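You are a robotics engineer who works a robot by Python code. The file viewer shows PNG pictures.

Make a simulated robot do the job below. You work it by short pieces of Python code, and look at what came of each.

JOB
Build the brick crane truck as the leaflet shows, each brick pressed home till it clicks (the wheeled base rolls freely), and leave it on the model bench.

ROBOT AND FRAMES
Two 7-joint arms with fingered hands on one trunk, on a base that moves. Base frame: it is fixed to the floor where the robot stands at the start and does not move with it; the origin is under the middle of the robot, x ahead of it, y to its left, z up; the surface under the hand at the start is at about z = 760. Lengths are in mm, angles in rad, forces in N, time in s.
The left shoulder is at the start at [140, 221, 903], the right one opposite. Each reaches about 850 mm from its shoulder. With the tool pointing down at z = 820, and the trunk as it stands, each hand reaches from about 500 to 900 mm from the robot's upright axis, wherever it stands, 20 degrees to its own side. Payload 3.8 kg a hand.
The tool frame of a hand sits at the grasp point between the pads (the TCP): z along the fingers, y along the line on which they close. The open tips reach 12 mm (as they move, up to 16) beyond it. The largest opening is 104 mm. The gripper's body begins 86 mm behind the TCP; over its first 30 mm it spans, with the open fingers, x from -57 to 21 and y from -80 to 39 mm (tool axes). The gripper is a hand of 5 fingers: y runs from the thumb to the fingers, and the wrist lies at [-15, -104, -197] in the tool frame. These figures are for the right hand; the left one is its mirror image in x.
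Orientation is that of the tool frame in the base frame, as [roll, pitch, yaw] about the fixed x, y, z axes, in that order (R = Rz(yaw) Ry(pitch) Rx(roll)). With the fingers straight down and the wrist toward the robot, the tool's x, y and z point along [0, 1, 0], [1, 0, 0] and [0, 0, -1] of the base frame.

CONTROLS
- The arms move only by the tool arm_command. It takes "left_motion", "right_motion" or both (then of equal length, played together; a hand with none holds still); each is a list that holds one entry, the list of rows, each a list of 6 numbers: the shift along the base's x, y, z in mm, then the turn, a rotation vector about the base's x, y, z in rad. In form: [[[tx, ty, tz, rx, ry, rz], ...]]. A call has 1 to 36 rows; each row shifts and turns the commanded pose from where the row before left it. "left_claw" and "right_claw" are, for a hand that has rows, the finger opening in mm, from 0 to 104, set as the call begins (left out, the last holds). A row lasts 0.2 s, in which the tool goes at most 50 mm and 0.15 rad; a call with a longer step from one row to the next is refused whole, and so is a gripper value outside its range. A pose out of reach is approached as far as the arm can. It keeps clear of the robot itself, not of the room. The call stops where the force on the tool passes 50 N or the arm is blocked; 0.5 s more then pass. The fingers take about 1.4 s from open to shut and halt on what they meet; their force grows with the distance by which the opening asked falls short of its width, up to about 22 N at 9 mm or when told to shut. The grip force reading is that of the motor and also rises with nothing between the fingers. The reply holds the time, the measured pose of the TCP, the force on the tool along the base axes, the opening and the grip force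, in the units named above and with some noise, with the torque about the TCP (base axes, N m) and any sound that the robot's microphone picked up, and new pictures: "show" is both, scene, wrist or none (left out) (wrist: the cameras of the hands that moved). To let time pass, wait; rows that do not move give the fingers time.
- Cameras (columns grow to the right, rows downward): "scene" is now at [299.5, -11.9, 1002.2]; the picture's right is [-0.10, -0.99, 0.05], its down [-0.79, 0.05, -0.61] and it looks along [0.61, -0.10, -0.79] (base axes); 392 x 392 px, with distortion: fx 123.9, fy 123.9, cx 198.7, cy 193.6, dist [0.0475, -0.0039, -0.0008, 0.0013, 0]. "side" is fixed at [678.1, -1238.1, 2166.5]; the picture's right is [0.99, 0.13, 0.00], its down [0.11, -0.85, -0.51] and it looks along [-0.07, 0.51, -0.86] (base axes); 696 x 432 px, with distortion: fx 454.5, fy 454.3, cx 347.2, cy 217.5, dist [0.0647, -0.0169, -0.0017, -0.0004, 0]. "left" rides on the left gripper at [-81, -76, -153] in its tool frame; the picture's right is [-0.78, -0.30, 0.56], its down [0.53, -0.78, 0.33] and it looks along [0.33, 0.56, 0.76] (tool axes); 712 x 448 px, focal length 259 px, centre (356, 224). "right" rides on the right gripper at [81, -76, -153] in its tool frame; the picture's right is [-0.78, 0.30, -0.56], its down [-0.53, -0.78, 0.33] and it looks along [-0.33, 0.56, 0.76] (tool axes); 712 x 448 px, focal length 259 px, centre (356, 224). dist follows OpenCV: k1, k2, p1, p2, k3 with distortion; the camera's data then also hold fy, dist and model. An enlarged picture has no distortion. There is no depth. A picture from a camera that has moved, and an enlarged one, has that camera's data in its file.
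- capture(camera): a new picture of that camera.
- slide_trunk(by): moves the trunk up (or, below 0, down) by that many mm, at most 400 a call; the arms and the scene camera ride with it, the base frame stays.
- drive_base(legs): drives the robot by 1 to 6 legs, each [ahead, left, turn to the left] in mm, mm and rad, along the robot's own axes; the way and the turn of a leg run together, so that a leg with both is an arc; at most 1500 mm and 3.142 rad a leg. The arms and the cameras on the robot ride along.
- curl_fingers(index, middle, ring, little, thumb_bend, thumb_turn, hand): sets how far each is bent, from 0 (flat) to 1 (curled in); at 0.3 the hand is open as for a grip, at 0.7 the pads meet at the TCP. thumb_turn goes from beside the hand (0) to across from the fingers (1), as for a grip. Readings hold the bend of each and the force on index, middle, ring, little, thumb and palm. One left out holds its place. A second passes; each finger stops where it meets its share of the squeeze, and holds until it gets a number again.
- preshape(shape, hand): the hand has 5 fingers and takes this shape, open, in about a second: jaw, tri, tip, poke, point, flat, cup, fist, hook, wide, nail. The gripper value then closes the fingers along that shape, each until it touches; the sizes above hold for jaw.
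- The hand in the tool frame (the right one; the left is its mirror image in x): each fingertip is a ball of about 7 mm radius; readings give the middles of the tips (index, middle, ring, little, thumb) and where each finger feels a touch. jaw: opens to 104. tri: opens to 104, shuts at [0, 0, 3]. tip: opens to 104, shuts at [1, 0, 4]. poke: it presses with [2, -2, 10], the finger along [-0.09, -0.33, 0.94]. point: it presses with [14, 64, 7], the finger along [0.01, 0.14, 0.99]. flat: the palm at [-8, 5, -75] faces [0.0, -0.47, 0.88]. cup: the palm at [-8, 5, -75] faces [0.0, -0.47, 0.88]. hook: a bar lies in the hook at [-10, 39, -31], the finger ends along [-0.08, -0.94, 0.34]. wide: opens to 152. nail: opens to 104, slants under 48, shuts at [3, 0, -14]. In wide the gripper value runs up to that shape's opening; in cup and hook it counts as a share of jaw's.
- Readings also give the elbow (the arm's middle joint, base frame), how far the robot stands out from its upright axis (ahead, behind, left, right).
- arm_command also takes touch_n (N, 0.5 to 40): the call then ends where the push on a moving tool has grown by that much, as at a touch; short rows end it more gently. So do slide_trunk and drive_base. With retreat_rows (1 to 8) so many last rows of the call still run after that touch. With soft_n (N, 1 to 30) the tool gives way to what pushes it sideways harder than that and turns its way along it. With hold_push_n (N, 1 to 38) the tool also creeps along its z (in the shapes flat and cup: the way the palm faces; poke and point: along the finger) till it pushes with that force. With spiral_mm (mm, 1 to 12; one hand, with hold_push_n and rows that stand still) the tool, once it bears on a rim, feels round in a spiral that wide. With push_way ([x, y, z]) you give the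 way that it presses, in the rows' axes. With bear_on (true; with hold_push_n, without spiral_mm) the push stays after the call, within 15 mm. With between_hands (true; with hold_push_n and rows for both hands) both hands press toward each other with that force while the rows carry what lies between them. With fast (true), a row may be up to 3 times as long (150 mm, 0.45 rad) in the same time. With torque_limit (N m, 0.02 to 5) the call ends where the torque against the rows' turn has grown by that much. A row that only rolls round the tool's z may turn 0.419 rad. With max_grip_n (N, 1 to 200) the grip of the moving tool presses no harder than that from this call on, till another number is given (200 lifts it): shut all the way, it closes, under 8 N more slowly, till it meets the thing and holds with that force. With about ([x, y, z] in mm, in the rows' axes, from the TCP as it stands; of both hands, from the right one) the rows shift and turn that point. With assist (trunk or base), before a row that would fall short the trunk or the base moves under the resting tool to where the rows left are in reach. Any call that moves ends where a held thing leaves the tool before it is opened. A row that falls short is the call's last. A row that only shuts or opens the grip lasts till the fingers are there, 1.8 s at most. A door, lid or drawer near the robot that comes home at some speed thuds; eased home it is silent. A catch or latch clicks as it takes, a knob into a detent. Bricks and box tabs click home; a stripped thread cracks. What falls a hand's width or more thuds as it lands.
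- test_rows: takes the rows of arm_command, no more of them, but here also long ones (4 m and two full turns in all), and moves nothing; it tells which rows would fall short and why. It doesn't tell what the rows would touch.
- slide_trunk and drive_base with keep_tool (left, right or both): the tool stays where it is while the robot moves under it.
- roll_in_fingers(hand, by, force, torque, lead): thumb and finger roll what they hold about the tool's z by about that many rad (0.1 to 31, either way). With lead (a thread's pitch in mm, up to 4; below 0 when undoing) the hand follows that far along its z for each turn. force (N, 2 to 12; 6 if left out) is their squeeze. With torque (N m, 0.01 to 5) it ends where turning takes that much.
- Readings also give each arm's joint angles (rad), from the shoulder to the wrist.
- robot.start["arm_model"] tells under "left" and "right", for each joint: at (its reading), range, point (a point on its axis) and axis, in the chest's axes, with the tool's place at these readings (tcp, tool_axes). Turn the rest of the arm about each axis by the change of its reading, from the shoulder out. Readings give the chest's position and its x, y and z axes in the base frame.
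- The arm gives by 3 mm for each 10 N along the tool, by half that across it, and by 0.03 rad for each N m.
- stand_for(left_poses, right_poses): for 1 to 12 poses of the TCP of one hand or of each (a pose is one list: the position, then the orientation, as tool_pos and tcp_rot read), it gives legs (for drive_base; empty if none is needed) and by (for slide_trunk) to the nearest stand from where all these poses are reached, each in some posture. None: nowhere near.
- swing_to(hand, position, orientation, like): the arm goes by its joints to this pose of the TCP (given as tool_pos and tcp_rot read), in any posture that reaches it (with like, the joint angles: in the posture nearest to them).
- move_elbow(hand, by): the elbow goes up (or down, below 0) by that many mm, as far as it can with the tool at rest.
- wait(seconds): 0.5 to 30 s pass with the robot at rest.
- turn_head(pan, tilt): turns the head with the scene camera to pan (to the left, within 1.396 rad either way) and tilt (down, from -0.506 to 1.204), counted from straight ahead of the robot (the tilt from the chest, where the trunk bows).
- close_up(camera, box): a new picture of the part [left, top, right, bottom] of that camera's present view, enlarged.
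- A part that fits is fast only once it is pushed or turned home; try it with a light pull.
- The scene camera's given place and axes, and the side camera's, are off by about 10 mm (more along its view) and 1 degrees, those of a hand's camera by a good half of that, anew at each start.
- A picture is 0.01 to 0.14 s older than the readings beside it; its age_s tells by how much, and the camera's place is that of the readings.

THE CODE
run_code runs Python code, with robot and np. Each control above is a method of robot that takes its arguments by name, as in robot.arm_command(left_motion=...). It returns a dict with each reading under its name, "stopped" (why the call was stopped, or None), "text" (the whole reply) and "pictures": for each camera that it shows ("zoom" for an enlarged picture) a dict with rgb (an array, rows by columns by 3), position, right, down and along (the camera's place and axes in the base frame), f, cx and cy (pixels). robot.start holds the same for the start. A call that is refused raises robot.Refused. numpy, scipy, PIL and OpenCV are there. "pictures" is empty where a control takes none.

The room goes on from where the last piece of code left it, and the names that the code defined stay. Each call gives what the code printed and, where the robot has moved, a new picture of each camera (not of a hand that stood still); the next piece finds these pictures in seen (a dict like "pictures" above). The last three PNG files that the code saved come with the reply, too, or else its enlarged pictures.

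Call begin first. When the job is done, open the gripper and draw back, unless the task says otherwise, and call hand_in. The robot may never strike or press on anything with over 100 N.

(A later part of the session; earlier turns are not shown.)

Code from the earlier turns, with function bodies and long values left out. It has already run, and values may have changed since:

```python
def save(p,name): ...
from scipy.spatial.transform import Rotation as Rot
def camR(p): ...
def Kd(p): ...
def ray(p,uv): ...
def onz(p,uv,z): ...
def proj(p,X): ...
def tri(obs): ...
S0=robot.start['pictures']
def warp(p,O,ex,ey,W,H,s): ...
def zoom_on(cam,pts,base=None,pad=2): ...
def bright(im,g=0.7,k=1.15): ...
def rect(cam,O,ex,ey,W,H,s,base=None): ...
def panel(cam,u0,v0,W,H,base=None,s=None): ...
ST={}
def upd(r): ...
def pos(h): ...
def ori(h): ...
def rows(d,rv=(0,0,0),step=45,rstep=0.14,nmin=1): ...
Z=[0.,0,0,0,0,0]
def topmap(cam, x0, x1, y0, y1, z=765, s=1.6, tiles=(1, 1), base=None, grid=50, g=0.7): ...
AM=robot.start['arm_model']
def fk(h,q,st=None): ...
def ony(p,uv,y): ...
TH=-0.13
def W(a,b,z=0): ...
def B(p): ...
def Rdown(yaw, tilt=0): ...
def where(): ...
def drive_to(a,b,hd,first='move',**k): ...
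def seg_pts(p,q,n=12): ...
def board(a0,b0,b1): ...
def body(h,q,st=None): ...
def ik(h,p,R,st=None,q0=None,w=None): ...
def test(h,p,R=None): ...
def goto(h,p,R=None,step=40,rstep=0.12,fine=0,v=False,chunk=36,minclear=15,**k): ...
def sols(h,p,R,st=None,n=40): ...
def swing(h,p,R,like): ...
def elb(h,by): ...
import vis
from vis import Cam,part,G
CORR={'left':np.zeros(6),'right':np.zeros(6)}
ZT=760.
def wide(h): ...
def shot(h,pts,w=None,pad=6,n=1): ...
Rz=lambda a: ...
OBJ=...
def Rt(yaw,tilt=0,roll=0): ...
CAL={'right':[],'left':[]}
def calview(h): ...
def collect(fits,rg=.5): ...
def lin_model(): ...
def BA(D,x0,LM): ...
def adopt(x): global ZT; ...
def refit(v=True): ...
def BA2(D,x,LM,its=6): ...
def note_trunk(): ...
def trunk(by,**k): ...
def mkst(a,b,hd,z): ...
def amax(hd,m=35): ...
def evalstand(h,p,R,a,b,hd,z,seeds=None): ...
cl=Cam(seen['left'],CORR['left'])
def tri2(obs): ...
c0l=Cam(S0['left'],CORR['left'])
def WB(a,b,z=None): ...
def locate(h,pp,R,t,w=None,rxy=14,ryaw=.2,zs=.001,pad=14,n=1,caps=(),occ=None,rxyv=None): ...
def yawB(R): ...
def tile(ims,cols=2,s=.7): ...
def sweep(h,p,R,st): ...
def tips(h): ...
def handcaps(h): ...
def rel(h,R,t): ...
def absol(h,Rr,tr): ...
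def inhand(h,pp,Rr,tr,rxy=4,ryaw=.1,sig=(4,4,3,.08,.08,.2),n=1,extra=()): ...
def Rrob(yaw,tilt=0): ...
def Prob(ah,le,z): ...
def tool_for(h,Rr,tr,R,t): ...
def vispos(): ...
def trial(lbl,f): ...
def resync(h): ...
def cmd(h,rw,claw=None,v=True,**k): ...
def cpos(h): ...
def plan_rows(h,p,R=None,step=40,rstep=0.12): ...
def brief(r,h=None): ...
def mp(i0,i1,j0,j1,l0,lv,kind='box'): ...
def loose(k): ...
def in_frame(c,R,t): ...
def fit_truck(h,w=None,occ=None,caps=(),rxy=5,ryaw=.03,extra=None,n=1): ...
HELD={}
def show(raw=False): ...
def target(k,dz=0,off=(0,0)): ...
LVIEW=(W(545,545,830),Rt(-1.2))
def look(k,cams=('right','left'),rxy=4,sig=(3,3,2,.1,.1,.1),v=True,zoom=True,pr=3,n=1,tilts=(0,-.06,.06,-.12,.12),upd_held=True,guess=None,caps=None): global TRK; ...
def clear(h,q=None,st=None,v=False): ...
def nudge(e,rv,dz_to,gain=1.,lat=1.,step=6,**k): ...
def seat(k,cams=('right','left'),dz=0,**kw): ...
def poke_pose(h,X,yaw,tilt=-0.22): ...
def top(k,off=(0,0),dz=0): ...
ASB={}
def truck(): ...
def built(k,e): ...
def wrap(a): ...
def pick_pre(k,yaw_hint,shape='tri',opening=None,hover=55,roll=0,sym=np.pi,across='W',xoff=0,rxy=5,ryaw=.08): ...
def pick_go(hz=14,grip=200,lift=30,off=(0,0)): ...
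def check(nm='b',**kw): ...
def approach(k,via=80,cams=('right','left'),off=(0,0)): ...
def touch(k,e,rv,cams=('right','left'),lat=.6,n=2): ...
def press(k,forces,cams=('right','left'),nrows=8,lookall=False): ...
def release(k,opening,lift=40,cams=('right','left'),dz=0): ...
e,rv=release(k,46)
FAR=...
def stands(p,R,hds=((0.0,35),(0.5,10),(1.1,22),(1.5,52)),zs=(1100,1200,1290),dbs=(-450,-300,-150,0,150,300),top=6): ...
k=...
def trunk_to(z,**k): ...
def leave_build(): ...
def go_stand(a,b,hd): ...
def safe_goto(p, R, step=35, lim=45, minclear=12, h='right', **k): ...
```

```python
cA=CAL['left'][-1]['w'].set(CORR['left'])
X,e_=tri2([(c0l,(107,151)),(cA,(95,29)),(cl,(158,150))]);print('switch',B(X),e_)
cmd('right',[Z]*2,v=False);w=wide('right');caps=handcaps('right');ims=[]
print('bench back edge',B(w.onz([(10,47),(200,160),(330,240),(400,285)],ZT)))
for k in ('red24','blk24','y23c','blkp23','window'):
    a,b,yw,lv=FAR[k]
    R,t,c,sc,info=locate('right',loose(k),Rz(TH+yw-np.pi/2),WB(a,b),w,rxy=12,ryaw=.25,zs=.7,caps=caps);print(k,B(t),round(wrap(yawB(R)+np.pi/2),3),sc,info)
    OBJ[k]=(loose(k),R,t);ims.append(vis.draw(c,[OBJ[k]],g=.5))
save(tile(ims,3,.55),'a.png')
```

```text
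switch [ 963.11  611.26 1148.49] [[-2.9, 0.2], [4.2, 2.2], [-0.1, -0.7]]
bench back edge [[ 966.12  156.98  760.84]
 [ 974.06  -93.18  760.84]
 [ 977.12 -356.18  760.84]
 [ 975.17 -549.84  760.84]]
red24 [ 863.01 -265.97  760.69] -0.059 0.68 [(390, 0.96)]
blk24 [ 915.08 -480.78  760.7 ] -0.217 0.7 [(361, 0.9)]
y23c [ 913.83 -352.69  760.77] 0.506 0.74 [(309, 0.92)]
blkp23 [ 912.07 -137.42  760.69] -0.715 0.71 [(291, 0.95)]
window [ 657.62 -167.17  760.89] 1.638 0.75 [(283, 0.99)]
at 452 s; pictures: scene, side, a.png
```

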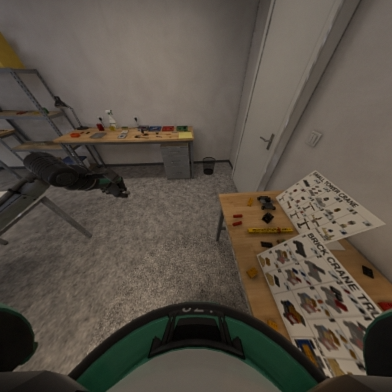

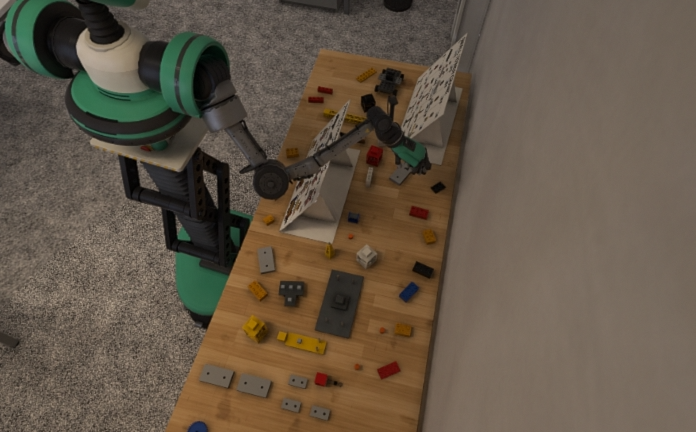

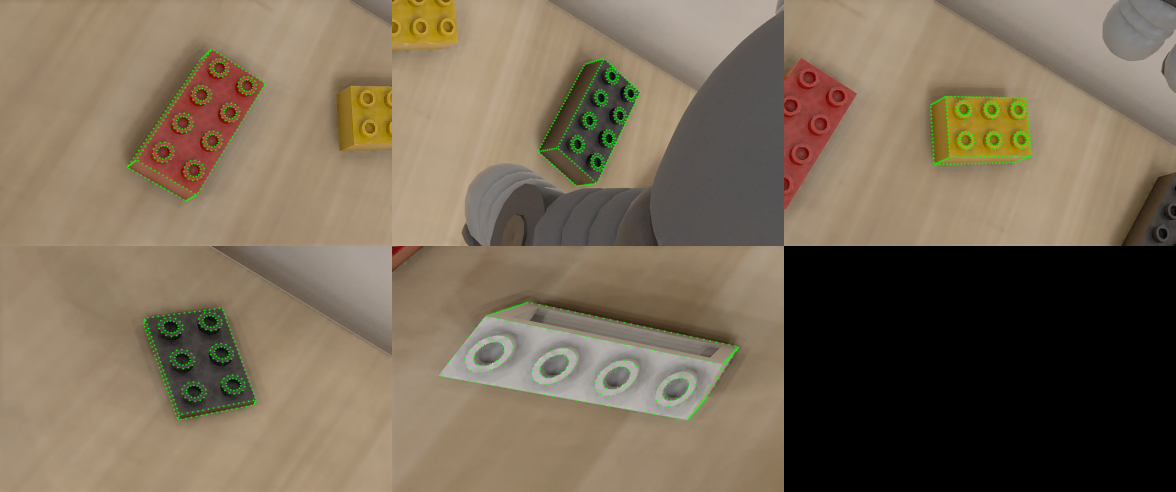

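```python
WALL=978
elb('right',110);resync('right')
trunk_to(1270)
safe_goto(W(863,-266,870),Rt(-0.06))
pick_pre('red24',0)
```

```text
None [1.215, 0.302, 1.772, 1.73, -0.826, -1.009, -0.689] [ 404.92 -148.16 1268.9 ] 110
trunk 1267.5 stop: None clear 661 50
None [1.283, 0.417, 1.88, 1.531, -0.887, -0.845, -0.674] [ 435.39 -153.65 1175.6 ] 73
right at [ 861.49 -267.07  868.8 ] {'upper': 111, 'elbow': 86, 'fore': 53, 'wrist': 146, 'palm': 75, 'cam': 135, 'fing': 50} [1.21, 0.511, 1.962, 1.286, -0.969, -0.716, -0.515]
right at [ 861.22 -265.8   835.1 ] err 1.81 0.0065 clear 32 q [1.131, 0.531, 2.023, 1.192, -0.944, -0.653, -0.489]
red24 [ 861.19 -266.68  760.41] yaw -0.064 0.68 [(389, 0.98)] {'upper': 96, 'elbow': 71, 'fore': 31, 'wrist': 141, 'palm': 74, 'cam': 124, 'fing': 49}
at 461 s; pictures: scene, right, left, side, a.png
```

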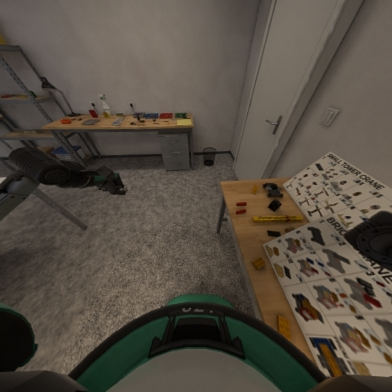

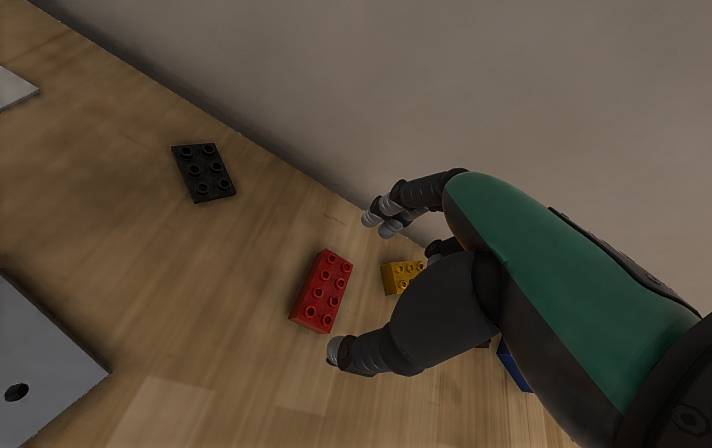

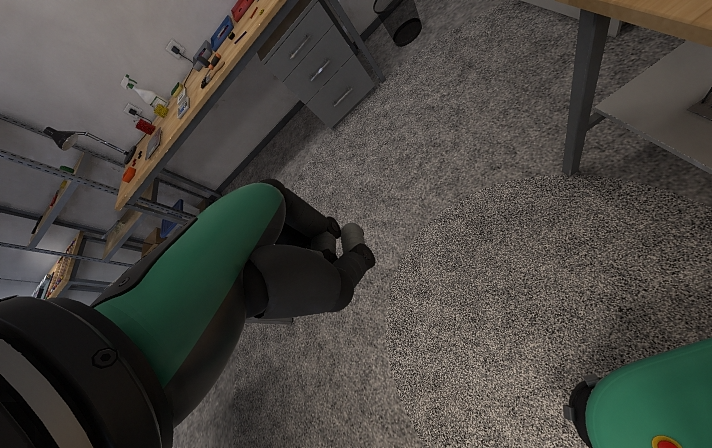

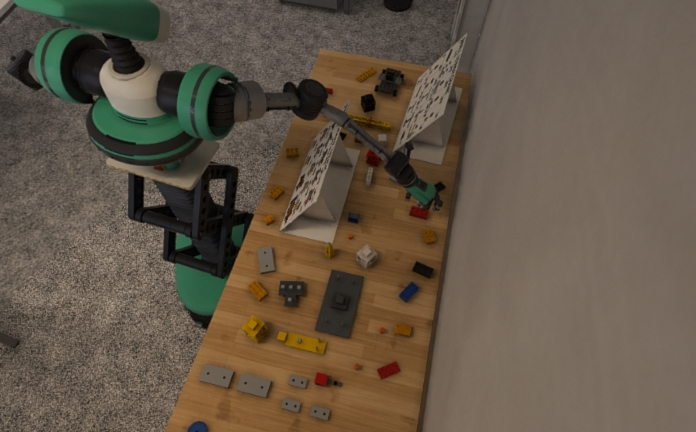

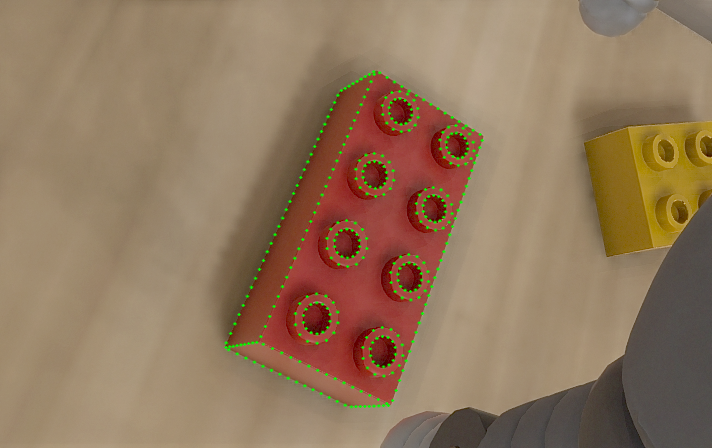

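```python
def selfmotion(h,p,R,q0=None,st=None,n=14,dq=.12):
    rg=np.array(AM[h]['range']);q,e=ik(h,p,R,st,q0);out=[(0,q)];Rm=R.as_matrix()
    def f(q):
        P,t,Rt_=fk(h,q,st);return np.r_[t-p,200*Rot.from_matrix(Rt_@Rm.T).as_rotvec()]
    for sg in(1,-1):
        qq=q.copy();prev=None
        for i in range(n):
            J=np.array([(f(qq+1e-5*e)-f(qq))/1e-5 for e in np.eye(7)]).T;v=np.linalg.svd(J)[2][-1]
            v=v*(sg if prev is None else np.sign(v@prev));prev=v;qq=qq+dq*2*v
            for j in range(3): qq=qq-np.linalg.pinv(J)@f(qq)
            if (qq<rg[:,0]).any() or (qq>rg[:,1]).any(): break
            out.append((sg*(i+1),qq.copy()))
    return sorted(out,key=lambda t:t[0])
for i,q in selfmotion('right',W(861,-266,778),Rt(-0.06),n=22): 
    if i%2==0: print(i,q,B(fk('right',q)[0][3]).round(),clear('right',q))
d=np.abs(seen['side']['rgb'].astype(float)-S0['side']['rgb']).mean(2);save(np.clip(d*4,0,255).astype(np.uint8),'a.png')
```

```text
-2 [ 1.2   0.7   2.37  1.   -1.1  -0.38 -0.66] [ 491. -213. 1161.] 30
0 [ 0.99  0.57  2.13  1.01 -0.93 -0.54 -0.43] [ 464. -214. 1116.] -2
2 [ 0.76  0.48  1.87  1.01 -0.73 -0.69 -0.21] [ 444. -236. 1074.] -31
4 [ 0.53  0.44  1.61  1.01 -0.53 -0.8   0.02] [ 433. -275. 1042.] -34
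6 [ 0.3   0.46  1.35  1.01 -0.31 -0.88  0.25] [ 434. -323. 1025.] -30
8 [ 0.07  0.53  1.1   1.01 -0.08 -0.91  0.49] [ 446. -373. 1027.] -29
10 [-0.14  0.65  0.85  1.01  0.14 -0.91  0.74] [ 467. -416. 1046.] -33
12 [-0.34  0.81  0.62  1.01  0.37 -0.86  0.98] [ 493. -444. 1080.] -16
14 [-0.5   1.    0.38  1.01  0.59 -0.77  1.21] [ 521. -452. 1123.] 20
16 [-0.62  1.21  0.12  1.01  0.79 -0.65  1.44] [ 545. -439. 1167.] 49
18 [-0.59  1.39 -0.22  1.    0.95 -0.52  1.63] [ 558. -413. 1200.] 49
20 [-0.35  1.47 -0.61  1.    1.03 -0.46  1.72] [ 562. -397. 1212.] 49
22 [-0.04  1.49 -0.97  1.    1.06 -0.43  1.76] [ 563. -389. 1217.] 49
at 461 s; pictures: a.png
```

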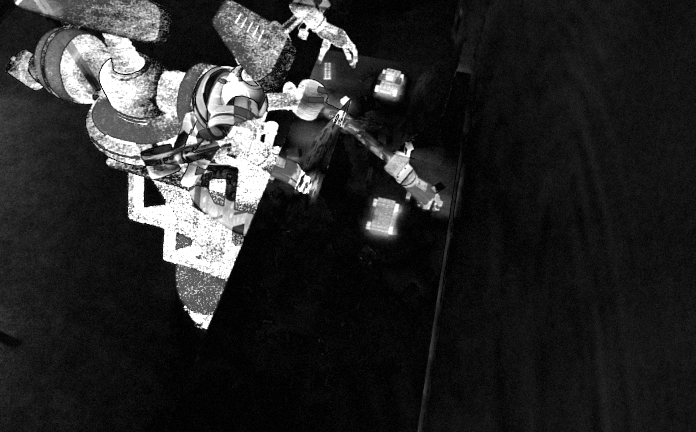

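```python
elb('right',25);elb('right',25);resync('right')
k='red24';pp,R,t=OBJ[k]
goto('right',np.r_[t[:2],805],Rt(HELD['yaw']),step=15,v=True)
elb('right',20);resync('right');print(clear('right',v=True))
q,e_=ik('right',np.r_[t[:2],778],Rt(HELD['yaw']));print(q,clear('right',q,v=True))
```

```text
None [1.211, 0.572, 2.1, 1.185, -0.993, -0.588, -0.579] [ 468.88 -185.28 1163.8 ] 45
None [1.312, 0.627, 2.178, 1.187, -1.061, -0.513, -0.667] [ 480.12 -188.75 1186.  ] 47
right at [ 861.85 -267.53  805.  ] err 1.08 0.0025 clear 40 q [1.222, 0.644, 2.244, 1.091, -1.065, -0.464, -0.614]
None [1.311, 0.705, 2.33, 1.091, -1.127, -0.389, -0.707] [ 493.8  -205.42 1185.8 ] 47
{'upper': 116, 'elbow': 91, 'fore': 53, 'wrist': 112, 'palm': 73, 'cam': 96, 'fing': 47}
[ 1.21  0.72  2.4   1.   -1.13 -0.35 -0.67] {'upper': 98, 'elbow': 73, 'fore': 35, 'wrist': 85, 'palm': 74, 'cam': 69, 'fing': 49}
at 464 s; pictures: scene, right, side
```

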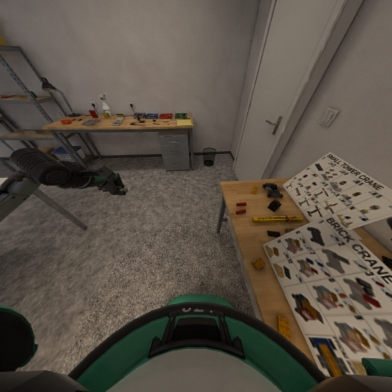

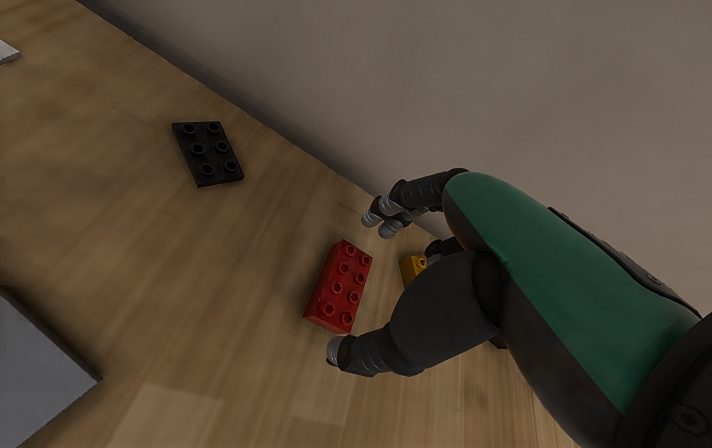

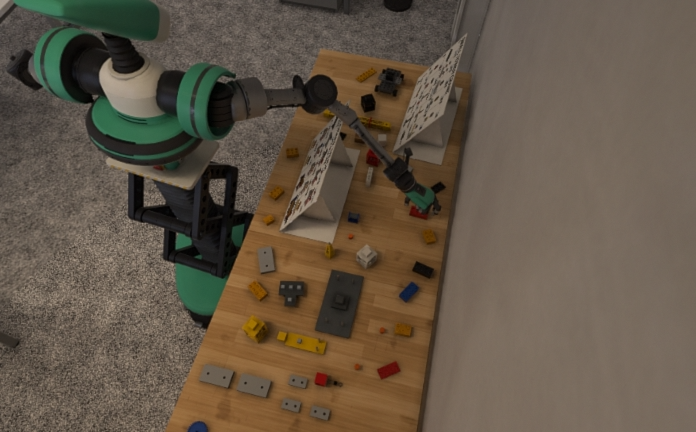

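```python
pick_go()
```

```text
at grasp: piece in tool [-0.39 -0.81 17.69] 16
right t 468.9 B [ 861.77 -266.13  778.2 ] F [-0.2, 0.4, 1.2] M [-0.04, 0.03, -0.01] open 53.8 ff [11.2, 10.8, 0.1, 0.0, 21.9, 0.0] stop: 
[[8.6, 35.9, 3.2], [-9.2, 35.5, 3.7], [-25.3, -6.4, -64.5], [-35.8, -6.0, -69.8], [0.1, -35.7, 3.0]]
right t 470.2 B [ 862.01 -266.4   808.4 ] F [0.2, -0.4, -0.4] M [-0.01, -0.02, -0.02] open 53.8 ff [11.3, 10.7, 0.1, 0.0, 21.9, 0.0] stop: 
inhand sc 0.61 [(312, 0.97)] t_rel [-1.38 -1.29 18.93] tilt(world) [0.   0.03] yaw -1.619 sd [0.28 0.31 0.43 0.01 0.01 0.  ]
at 470 s; pictures: scene, right, side, b.png
```

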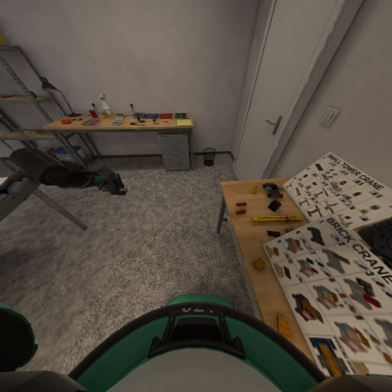

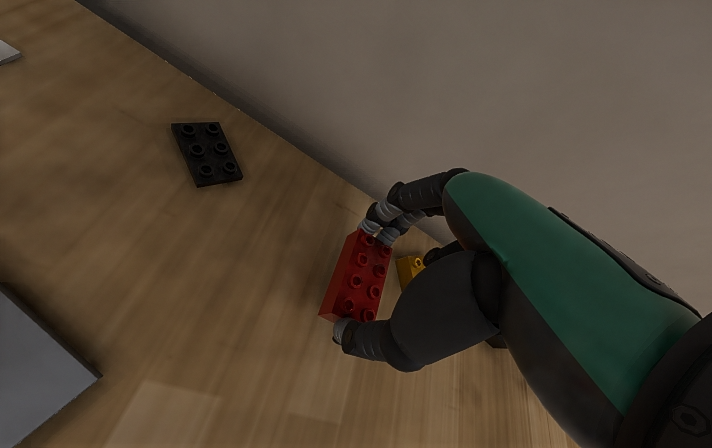

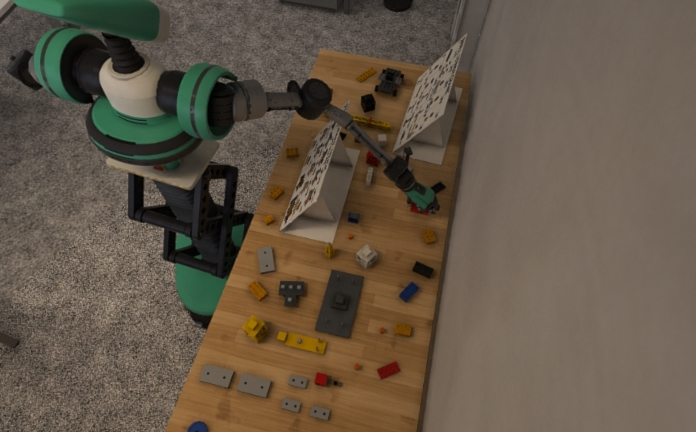

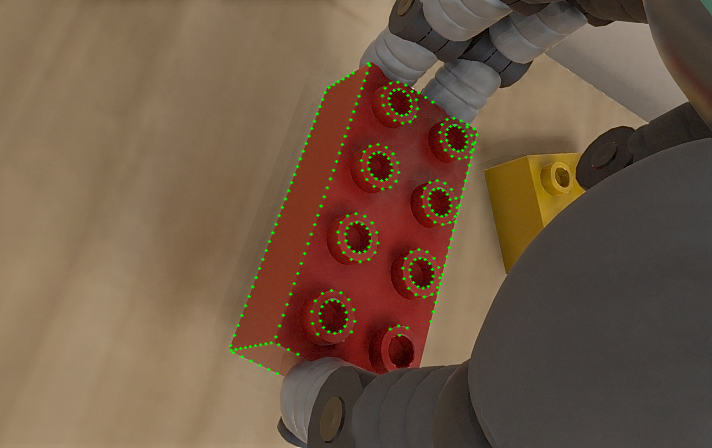

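```python
safe_goto(W(840,-266,960),Rt(0.0),lim=30)
trunk_to(1365)
safe_goto(W(800,-230,1140),Rt(0.3),lim=30)
drive_to(-200,-390,1.5);resync('right');resync('left')
print(clear('right',v=True),ST['right_joint angles'],B(ST['right_elbow']))
elb('right',-250)
```

```text
right at [ 839.5  -264.71  959.2 ] {'upper': 176, 'elbow': 151, 'fore': 126, 'wrist': 164, 'palm': 93, 'cam': 173, 'fing': 70} [1.497, 0.454, 1.834, 1.548, -1.052, -0.829, -0.728]
trunk 1366.5 stop: None clear 708 69
right at [ 799.73 -230.47 1140.1 ] {'upper': 222, 'elbow': 197, 'fore': 217, 'wrist': 213, 'palm': 131, 'cam': 243, 'fing': 100} [1.161, 0.314, 1.482, 1.73, -0.757, -1.37, -0.763]
drive -> [-198.52 -393.05    1.5 ] stop: None []
{'upper': 403, 'elbow': 378, 'fore': 277, 'wrist': 259, 'palm': 144, 'cam': 247, 'fing': 102} [1.161, 0.314, 1.482, 1.73, -0.757, -1.372, -0.761] [ 157.19 -156.34 1261.2 ]
None [0.436, 0.469, 1.225, 1.73, -0.168, -1.655, -0.211] [ 187.96 -293.71 1143.9 ] 104
at 480 s; pictures: scene, right, left, side
```

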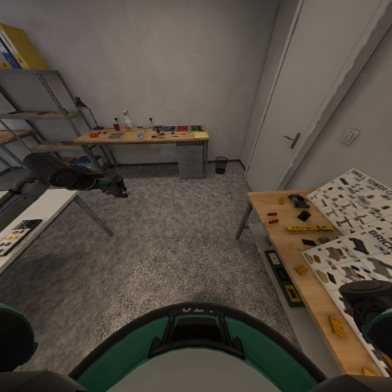

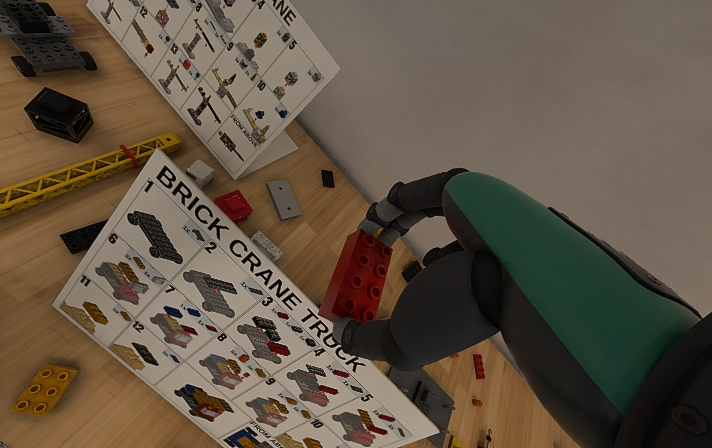

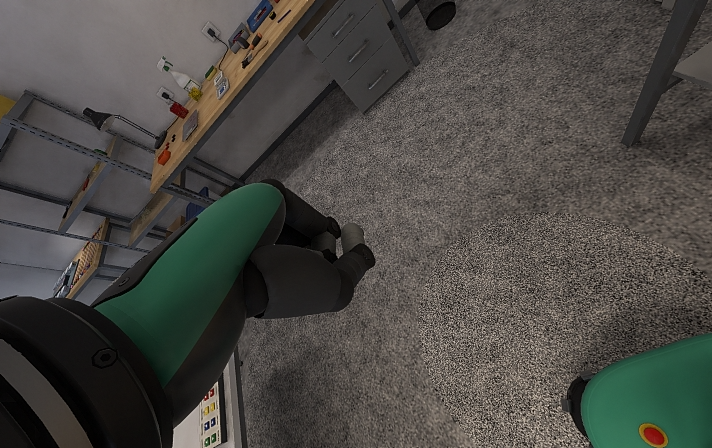

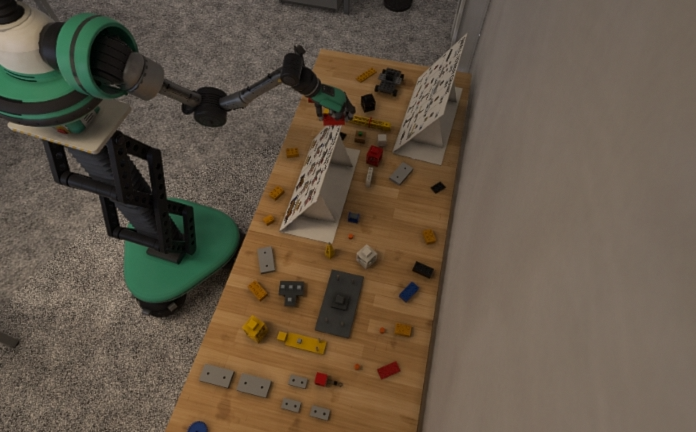

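```python
def carry(yaw=0.1):
    goto('right',Prob(490,-170,1145),Rrob(yaw),step=30,chunk=4,v=True)
BUILD=(0,410,0)
def to_build(z=1160):
    w=where()
    if abs(w[2])>.1:
        if w[0]>-40: drive_to(-70,w[1],w[2])
        drive_to(-70,w[1],0) 
    if abs(where()[1]-BUILD[1])>40: drive_to(min(-70,where()[0]),BUILD[1],0)
    drive_to(*BUILD);resync('left');resync('right')
    trunk_to(z)
    goto('left',W(510,610,920),Rt(-0.8),chunk=4)
    goto('left',*LVIEW,chunk=4)
    print('build',B(pos('right')),ST['right_joint angles'],clear('right'),clear('left'))
carry();to_build()
k='red24';check()
e,rv=approach(k)
e,rv=touch(k,e,rv);show()
```

```text
right at [   2.26   82.99 1144.1 ] err 2.62 0.0021 clear 366 q [0.44, 0.236, -0.206, 2.04, 0.248, -1.765, 0.227]
drive -> [ -68.67 -388.88    0.01] stop: None []
drive -> [-72.96 406.07   0.01] stop: None []
drive -> [  4.79 415.43   0.01] stop: None []
trunk 1158.2 stop: None clear 413 149
build [491.45 251.43 938.5 ] [0.503, 0.283, -0.206, 2.192, 0.278, -1.827, 0.279] 148 156
inhand sc 0.64 [(305, 0.97)] t_rel [-2.41 -0.47 19.14] tilt(world) [-0.01 -0.01] yaw -1.454 sd [0.35 0.29 0.46 0.01 0.01 0.  ]
err L,W,z [-1.45  0.15 26.76] rot [-0.004, -0.005, 0.001] | truck [628.74 331.05 792.12] [('r', 0.69, 0.94), ('l', 0.66, 0.79)] piece 0.66 [(318, 0.98), (302, 0.87)] sd [0.1  0.1  0.08]
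err L,W,z [ 0.28  0.62 14.19] rot [-0.003, -0.005, 0.002] | truck [628.19 330.95 794.39] [('r', 0.57, 0.95), ('l', 0.67, 0.84)] piece 0.17 [(307, 0.99), (270, 0.9)] sd [0.11 0.1  0.08]
err L,W,z [-1.56  0.53  8.5 ] rot [0.002, 0.003, 0.001] | truck [627.9  330.21 792.83] [('r', 0.69, 0.95), ('l', 0.64, 0.82)] piece 0.64 [(306, 0.99), (264, 0.94)] sd [0.11 0.11 0.08]
touch F [-1.7, 1.3, 1.1] stopped []
err L,W,z [-0.09 -0.15  3.91] rot [0.001, -0.001, -0.002] | truck [627.41 330.85 793.25] [('r', 0.66, 0.94), ('l', 0.69, 0.85)] piece 0.67 [(308, 0.99), (266, 0.94)] sd [0.11 0.11 0.09]
at 517 s; pictures: scene, right, left, side, a.png, b.png
```

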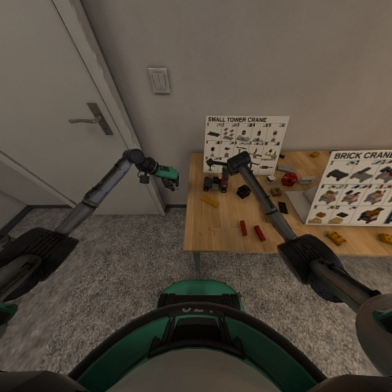

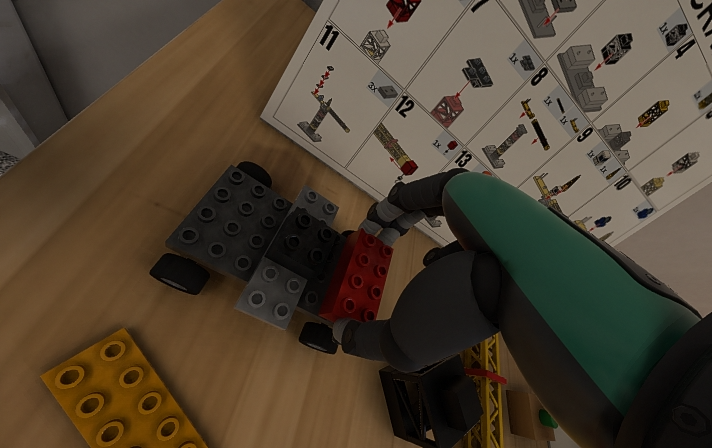

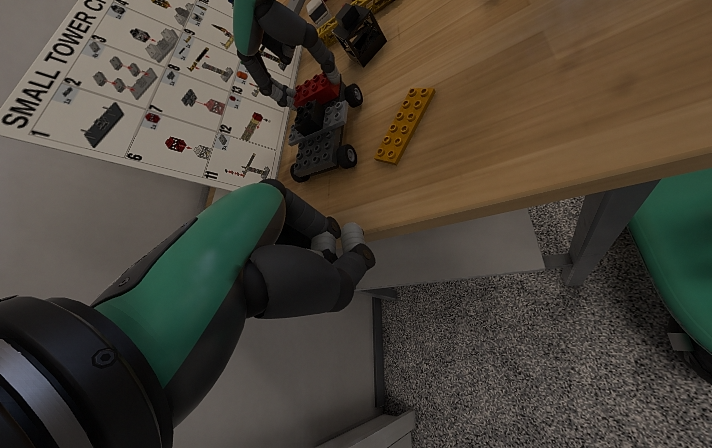

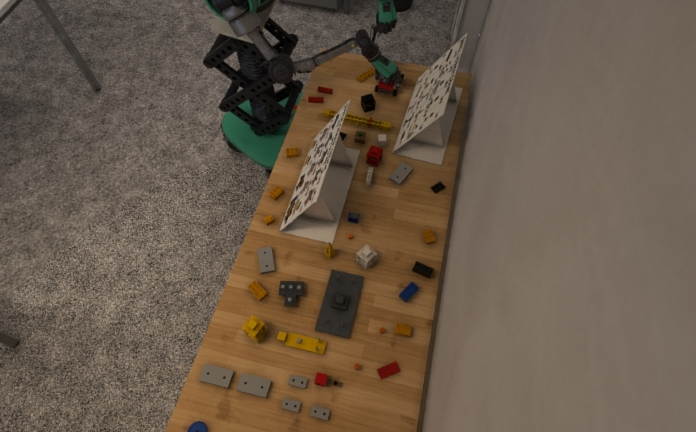

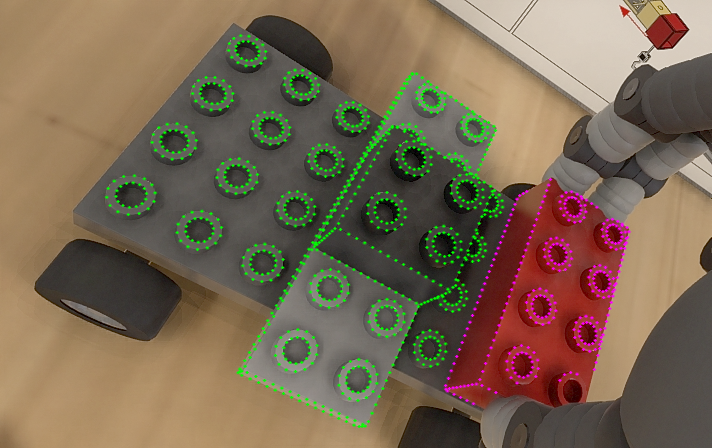

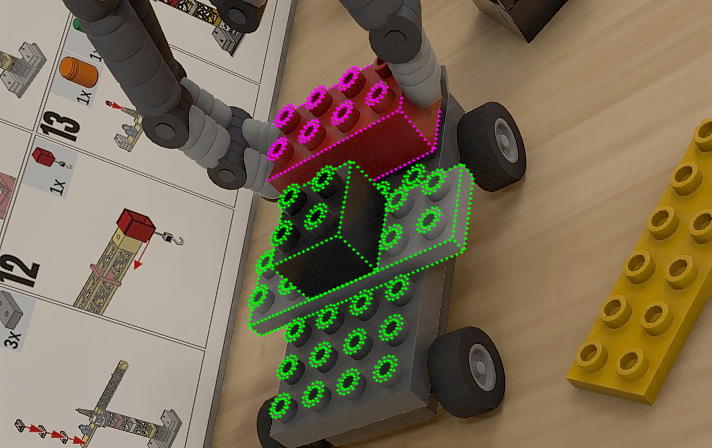

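```python
ok,e,rv=press(k,(10,18,24,30),lookall=True);show()
```

```text
right t 518.3 B [625.2  285.25 812.9 ] F [-1.8, 0.1, 9.1] M [0.0, 0.06, -0.01] open 52.7 ff [10.9, 10.3, 0.1, 0.1, 22.3, 0.1] stop: 
err L,W,z [-0.17 -0.24  3.65] rot [0.002, -0.005, -0.002] | truck [627.98 331.21 792.03] [('r', 0.7, 0.94), ('l', 0.65, 0.85)] piece 0.66 [(309, 0.99), (269, 0.91)] sd [0.11 0.11 0.09]
right t 520.2 B [624.81 285.91 809.2 ] F [-1.6, -0.3, 16.0] M [-0.02, 0.03, 0.0] open 53.0 ff [10.8, 10.7, 0.0, 0.0, 22.5, 0.0] stop: 
err L,W,z [-0.11 -0.19  1.08] rot [0.011, -0.018, -0.002] | truck [626.46 330.47 791.82] [('r', 0.69, 0.93), ('l', 0.65, 0.86)] piece 0.65 [(298, 0.99), (256, 0.94)] sd [0.12 0.11 0.09]
right t 522.0 B [625.16 287.06 807.9 ] F [-1.0, 0.5, 23.2] M [0.01, 0.14, -0.01] open 53.7 ff [10.8, 10.7, 0.0, 0.0, 23.1, 0.1] stop: 
   > heard: click
err L,W,z [-0.05 -0.16  0.38] rot [-0.001, -0.003, -0.002] | truck [628.13 330.64 792.08] [('r', 0.69, 0.94), ('l', 0.66, 0.87)] piece 0.67 [(293, 0.99), (256, 0.9)] sd [0.12 0.11 0.09]
at 522 s; pictures: scene, right, side, a.png, b.png
```

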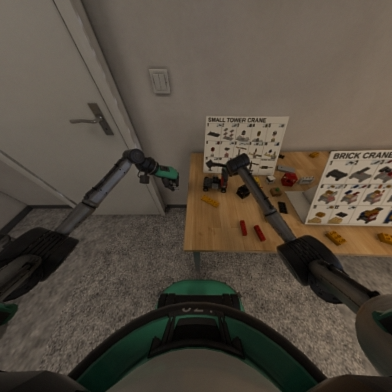

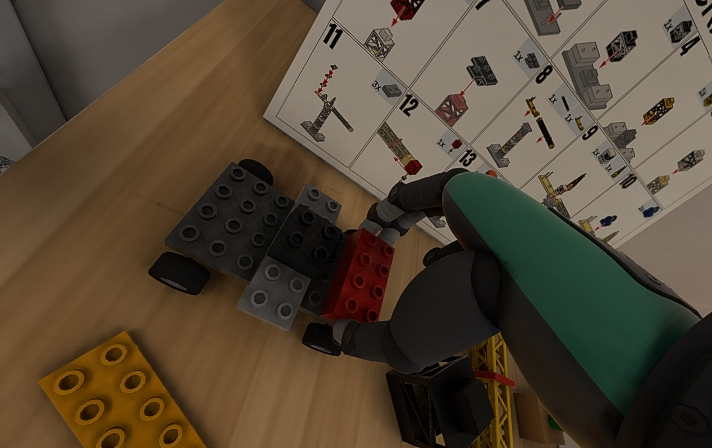

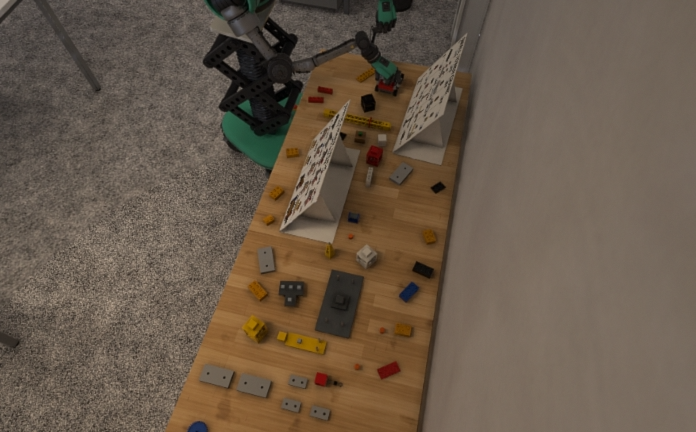

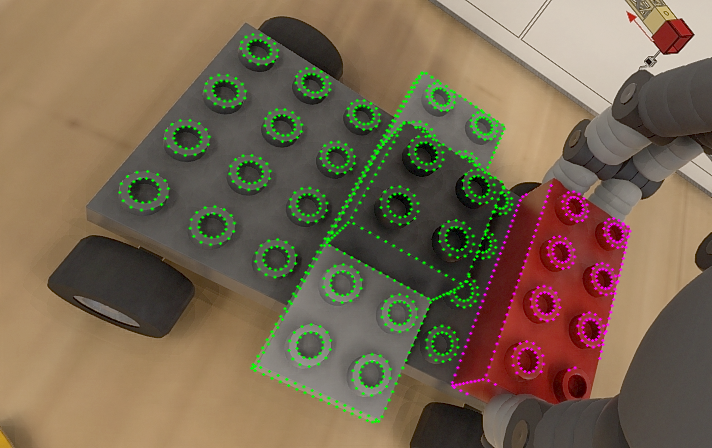

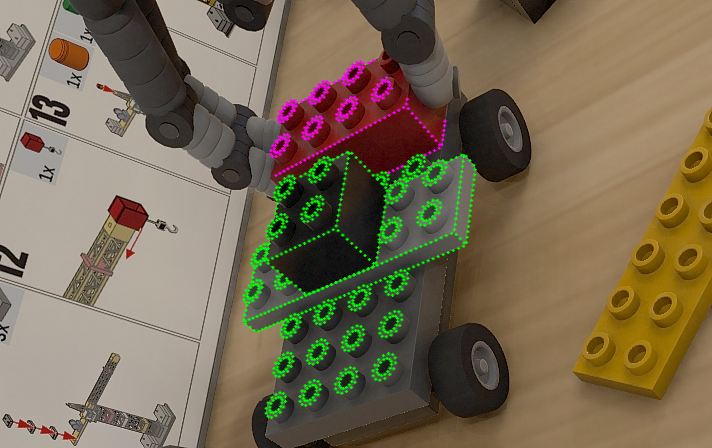

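```python
e,rv=release(k,78);built(k,e)
def body(h,q,st=None):
    P,t,Rt_=fk(h,q,st);sx=1 if h=='right' else -1
    T=lambda v:t+Rt_@(np.array(v)*[sx,1,1]);o=min(ST[h+'_opening'],104)/2
    F=[[x,y,z] for x in(12,-10) for y,z in((34,-70),(22+.75*o,-40),(16+.85*o,-15),(o+5,2))]+[[x,y,z] for x in(-28,-47) for y,z in((30,-75),(30,-45),(0,-45))]+[[0,y,z] for y,z in((-45,-70),(-22-.7*o,-35),(-o-5,2))]
    return {'upper':(seg_pts(P[1],P[3]),50),'elbow':(P[3][None],75),'fore':(seg_pts(P[3],P[5]),42),'wrist':(P[5][None],60),
      'palm':(seg_pts(P[5],T([-15,-15,-100])),44),'cam':(seg_pts(T([81,-76,-153]),T([40,-110,-170]),4),32),'fing':(np.array([T(f) for f in F]),11)}
for ro in (0.3,-0.3): print(ro,B(Rt(1.354,0,ro).apply([-15,-104,-197])))
leave_build()
r=upd(robot.preshape(shape='tip',hand='right'));cmd('right',[Z],claw=48,v=False)
stands(W(901,-478,778),Rt(1.354,0,-0.3),top=4);stands(W(862,-470,778),Rt(0),top=4)
```

```text
right t 527.7 B [624.27 284.63 846.8 ] F [0.1, 0.5, 0.0] M [0.01, 0.0, 0.0] open 77.0 ff [0.0, 0.1, 0.0, 0.0, 0.0, 0.1] stop: 
err L,W,z [-0.17 -0.12  0.38] rot [-0.0, 0.001, -0.001] | truck [629.2  329.81 791.97] [('r', 0.68, 0.95), ('l', 0.7, 0.87)] piece 0.73 [(374, 0.98), (332, 0.86)] sd [0.09 0.08 0.07]
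0.3 [  48.48 -117.17  183.77]
-0.3 [-65.23 -92.13 192.63]
trunk 1366.6 stop: None clear 501 284
travel [ 497.79  253.87 1148.2 ] [0.506, 0.384, -0.311, 2.018, 0.377, -1.719, 0.367] [ 173.43   93.57 1141.1 ] [  61.31  888.75 1230.8 ]
(1.5, 52, -778, 1100, 592, [(28, 997, 0.8), (28, 968, 0.8), (28, 965, 0.8), (28, 1080, 0.5), (28, 1085, 0.4)])
(1.5, 52, -628, 1100, 571, [(28, 977, 0.6), (28, 938, 0.8), (24, 929, 0.8), (28, 1039, 0.5), (28, 1155, 0.7)])
(1.5, 52, -478, 1100, 589, [(22, 978, 0.5), (-2, 955, 0.7), (-8, 951, 0.7), (28, 1036, 0.3), (21, 1125, 0.6)])
(1.5, 52, -770, 1200, 592, [(64, 1047, 0.8), (64, 1041, 0.8), (64, 1082, 0.8), (64, 1139, 0.8), (64, 1120, 0.8)])
(1.5, 52, -620, 1200, 543, [(64, 1087, 0.4), (64, 1008, 0.8), (64, 1060, 0.6), (64, 1194, 0.6), (64, 1213, 0.8)])
(1.5, 52, -620, 1290, 592, [(64, 1121, 0.8), (64, 1106, 0.8), (64, 1192, 0.8), (64, 1214, 0.8), (64, 1203, 0.8)])
(1.1, 22, -470, 1200, 569, [(61, 1050, 1.0), (56, 1029, 1.0), (64, 1076, 1.0), (64, 1156, 0.9), (64, 1140, 1.0)])
at 540 s; pictures: scene, right, left, side, 956_zoom.png, 958_zoom.png, 959_zoom.png
```

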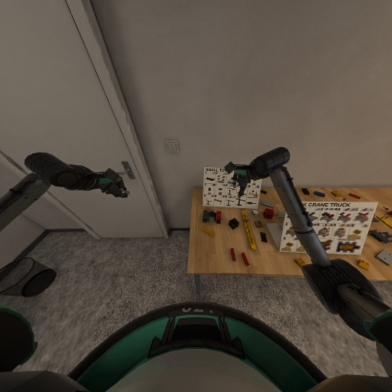

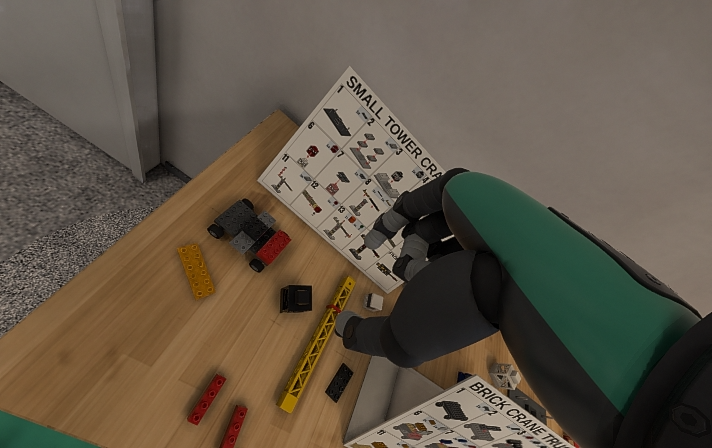

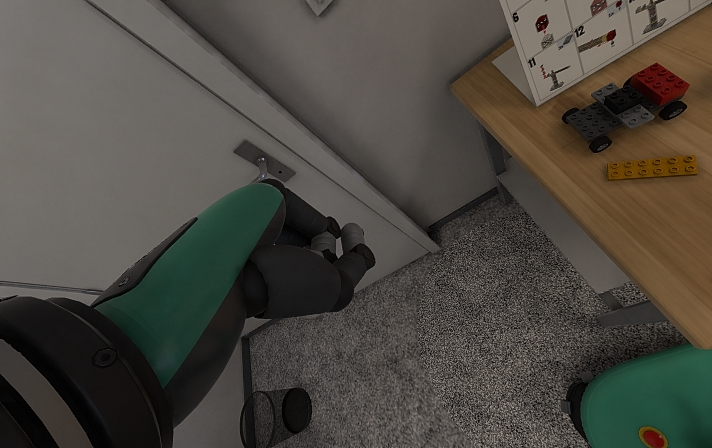

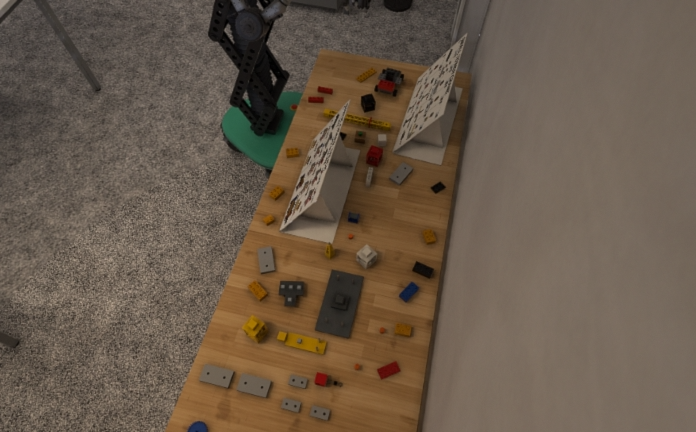

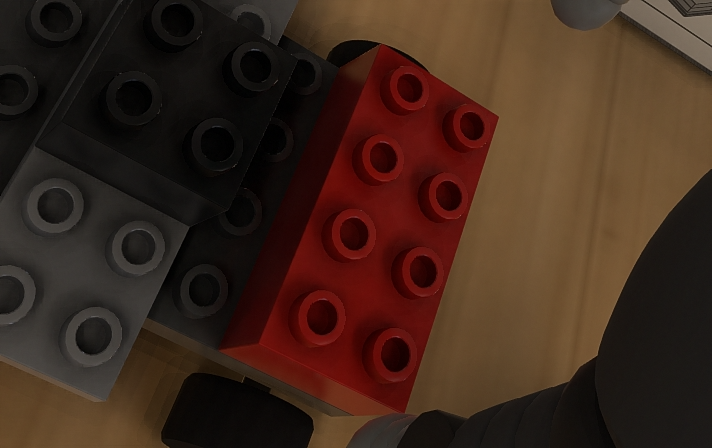

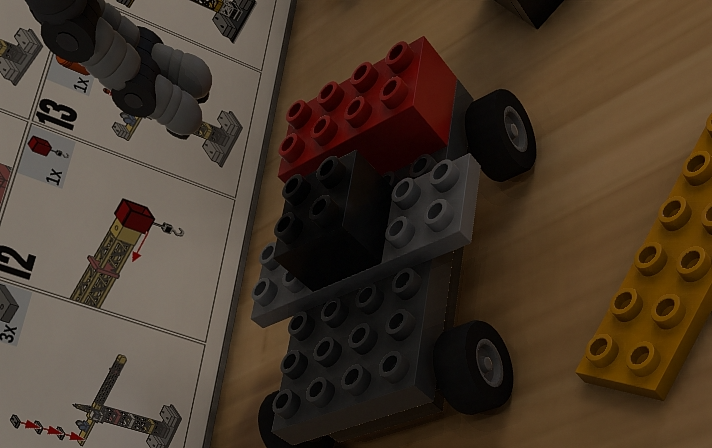

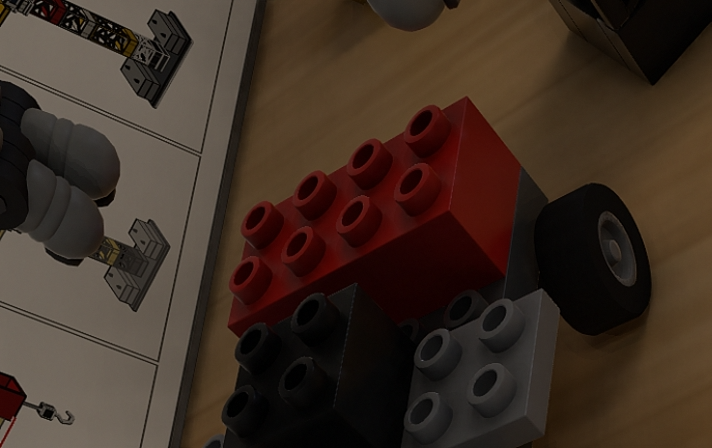

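```python
def quiet(): save(np.zeros((4,4,3),np.uint8),'q.png')
go_stand(52,-690,1.5)
safe_goto(W(650,-560,1140),Rt(1.354))
safe_goto(W(800,-560,1090),Rt(1.354,0,-0.3))
trunk_to(1120)
safe_goto(W(880,-490,860),Rt(1.354,0,-0.3),step=25)
pick_pre('blk24',1.35,shape='tip',across='L',roll=-0.3,hover=50)
```

```text
drive -> [-61.34 414.44   0.01] stop: None []
drive -> [ -63.98 -703.23    1.5 ] stop: None []
drive -> [  55.36 -686.52    1.5 ] stop: None []
right at [ 650.48 -560.71 1140.2 ] {'upper': 293, 'elbow': 268, 'fore': 294, 'wrist': 277, 'palm': 213, 'cam': 265, 'fing': 140} [-0.456, 0.447, 1.381, 2.077, 1.131, -1.737, -0.515]
right at [ 799.8  -559.64 1088.9 ] {'upper': 306, 'elbow': 281, 'fore': 201, 'wrist': 183, 'palm': 151, 'cam': 220, 'fing': 129} [-0.433, 0.621, 1.278, 1.634, 0.949, -1.37, -0.885]
trunk 1116.6 stop: None clear 587 44
None [-0.929, 0.813, 1.351, 1.522, 1.466, -0.993, -0.798] [ 498.75 -814.92 1020.7 ] 97
right at [ 880.07 -490.15  859.8 ] {'upper': 146, 'elbow': 121, 'fore': 121, 'wrist': 103, 'palm': 72, 'cam': 118, 'fing': 49} [-0.792, 1.03, 1.278, 1.237, 1.473, -1.014, -0.867]
right at [ 915.93 -480.62  829.6 ] err 0.92 0.0127 clear 13 q [-0.651, 1.182, 1.07, 0.93, 1.6, -0.949, -1.023]
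blk24 [ 913.86 -482.37  760.74] yaw 1.354 0.67 [(383, 0.99)] {'upper': 154, 'elbow': 129, 'fore': 85, 'wrist': 67, 'palm': 35, 'cam': 91, 'fing': 13}
at 575 s; pictures: scene, right, left, side, a.png
```

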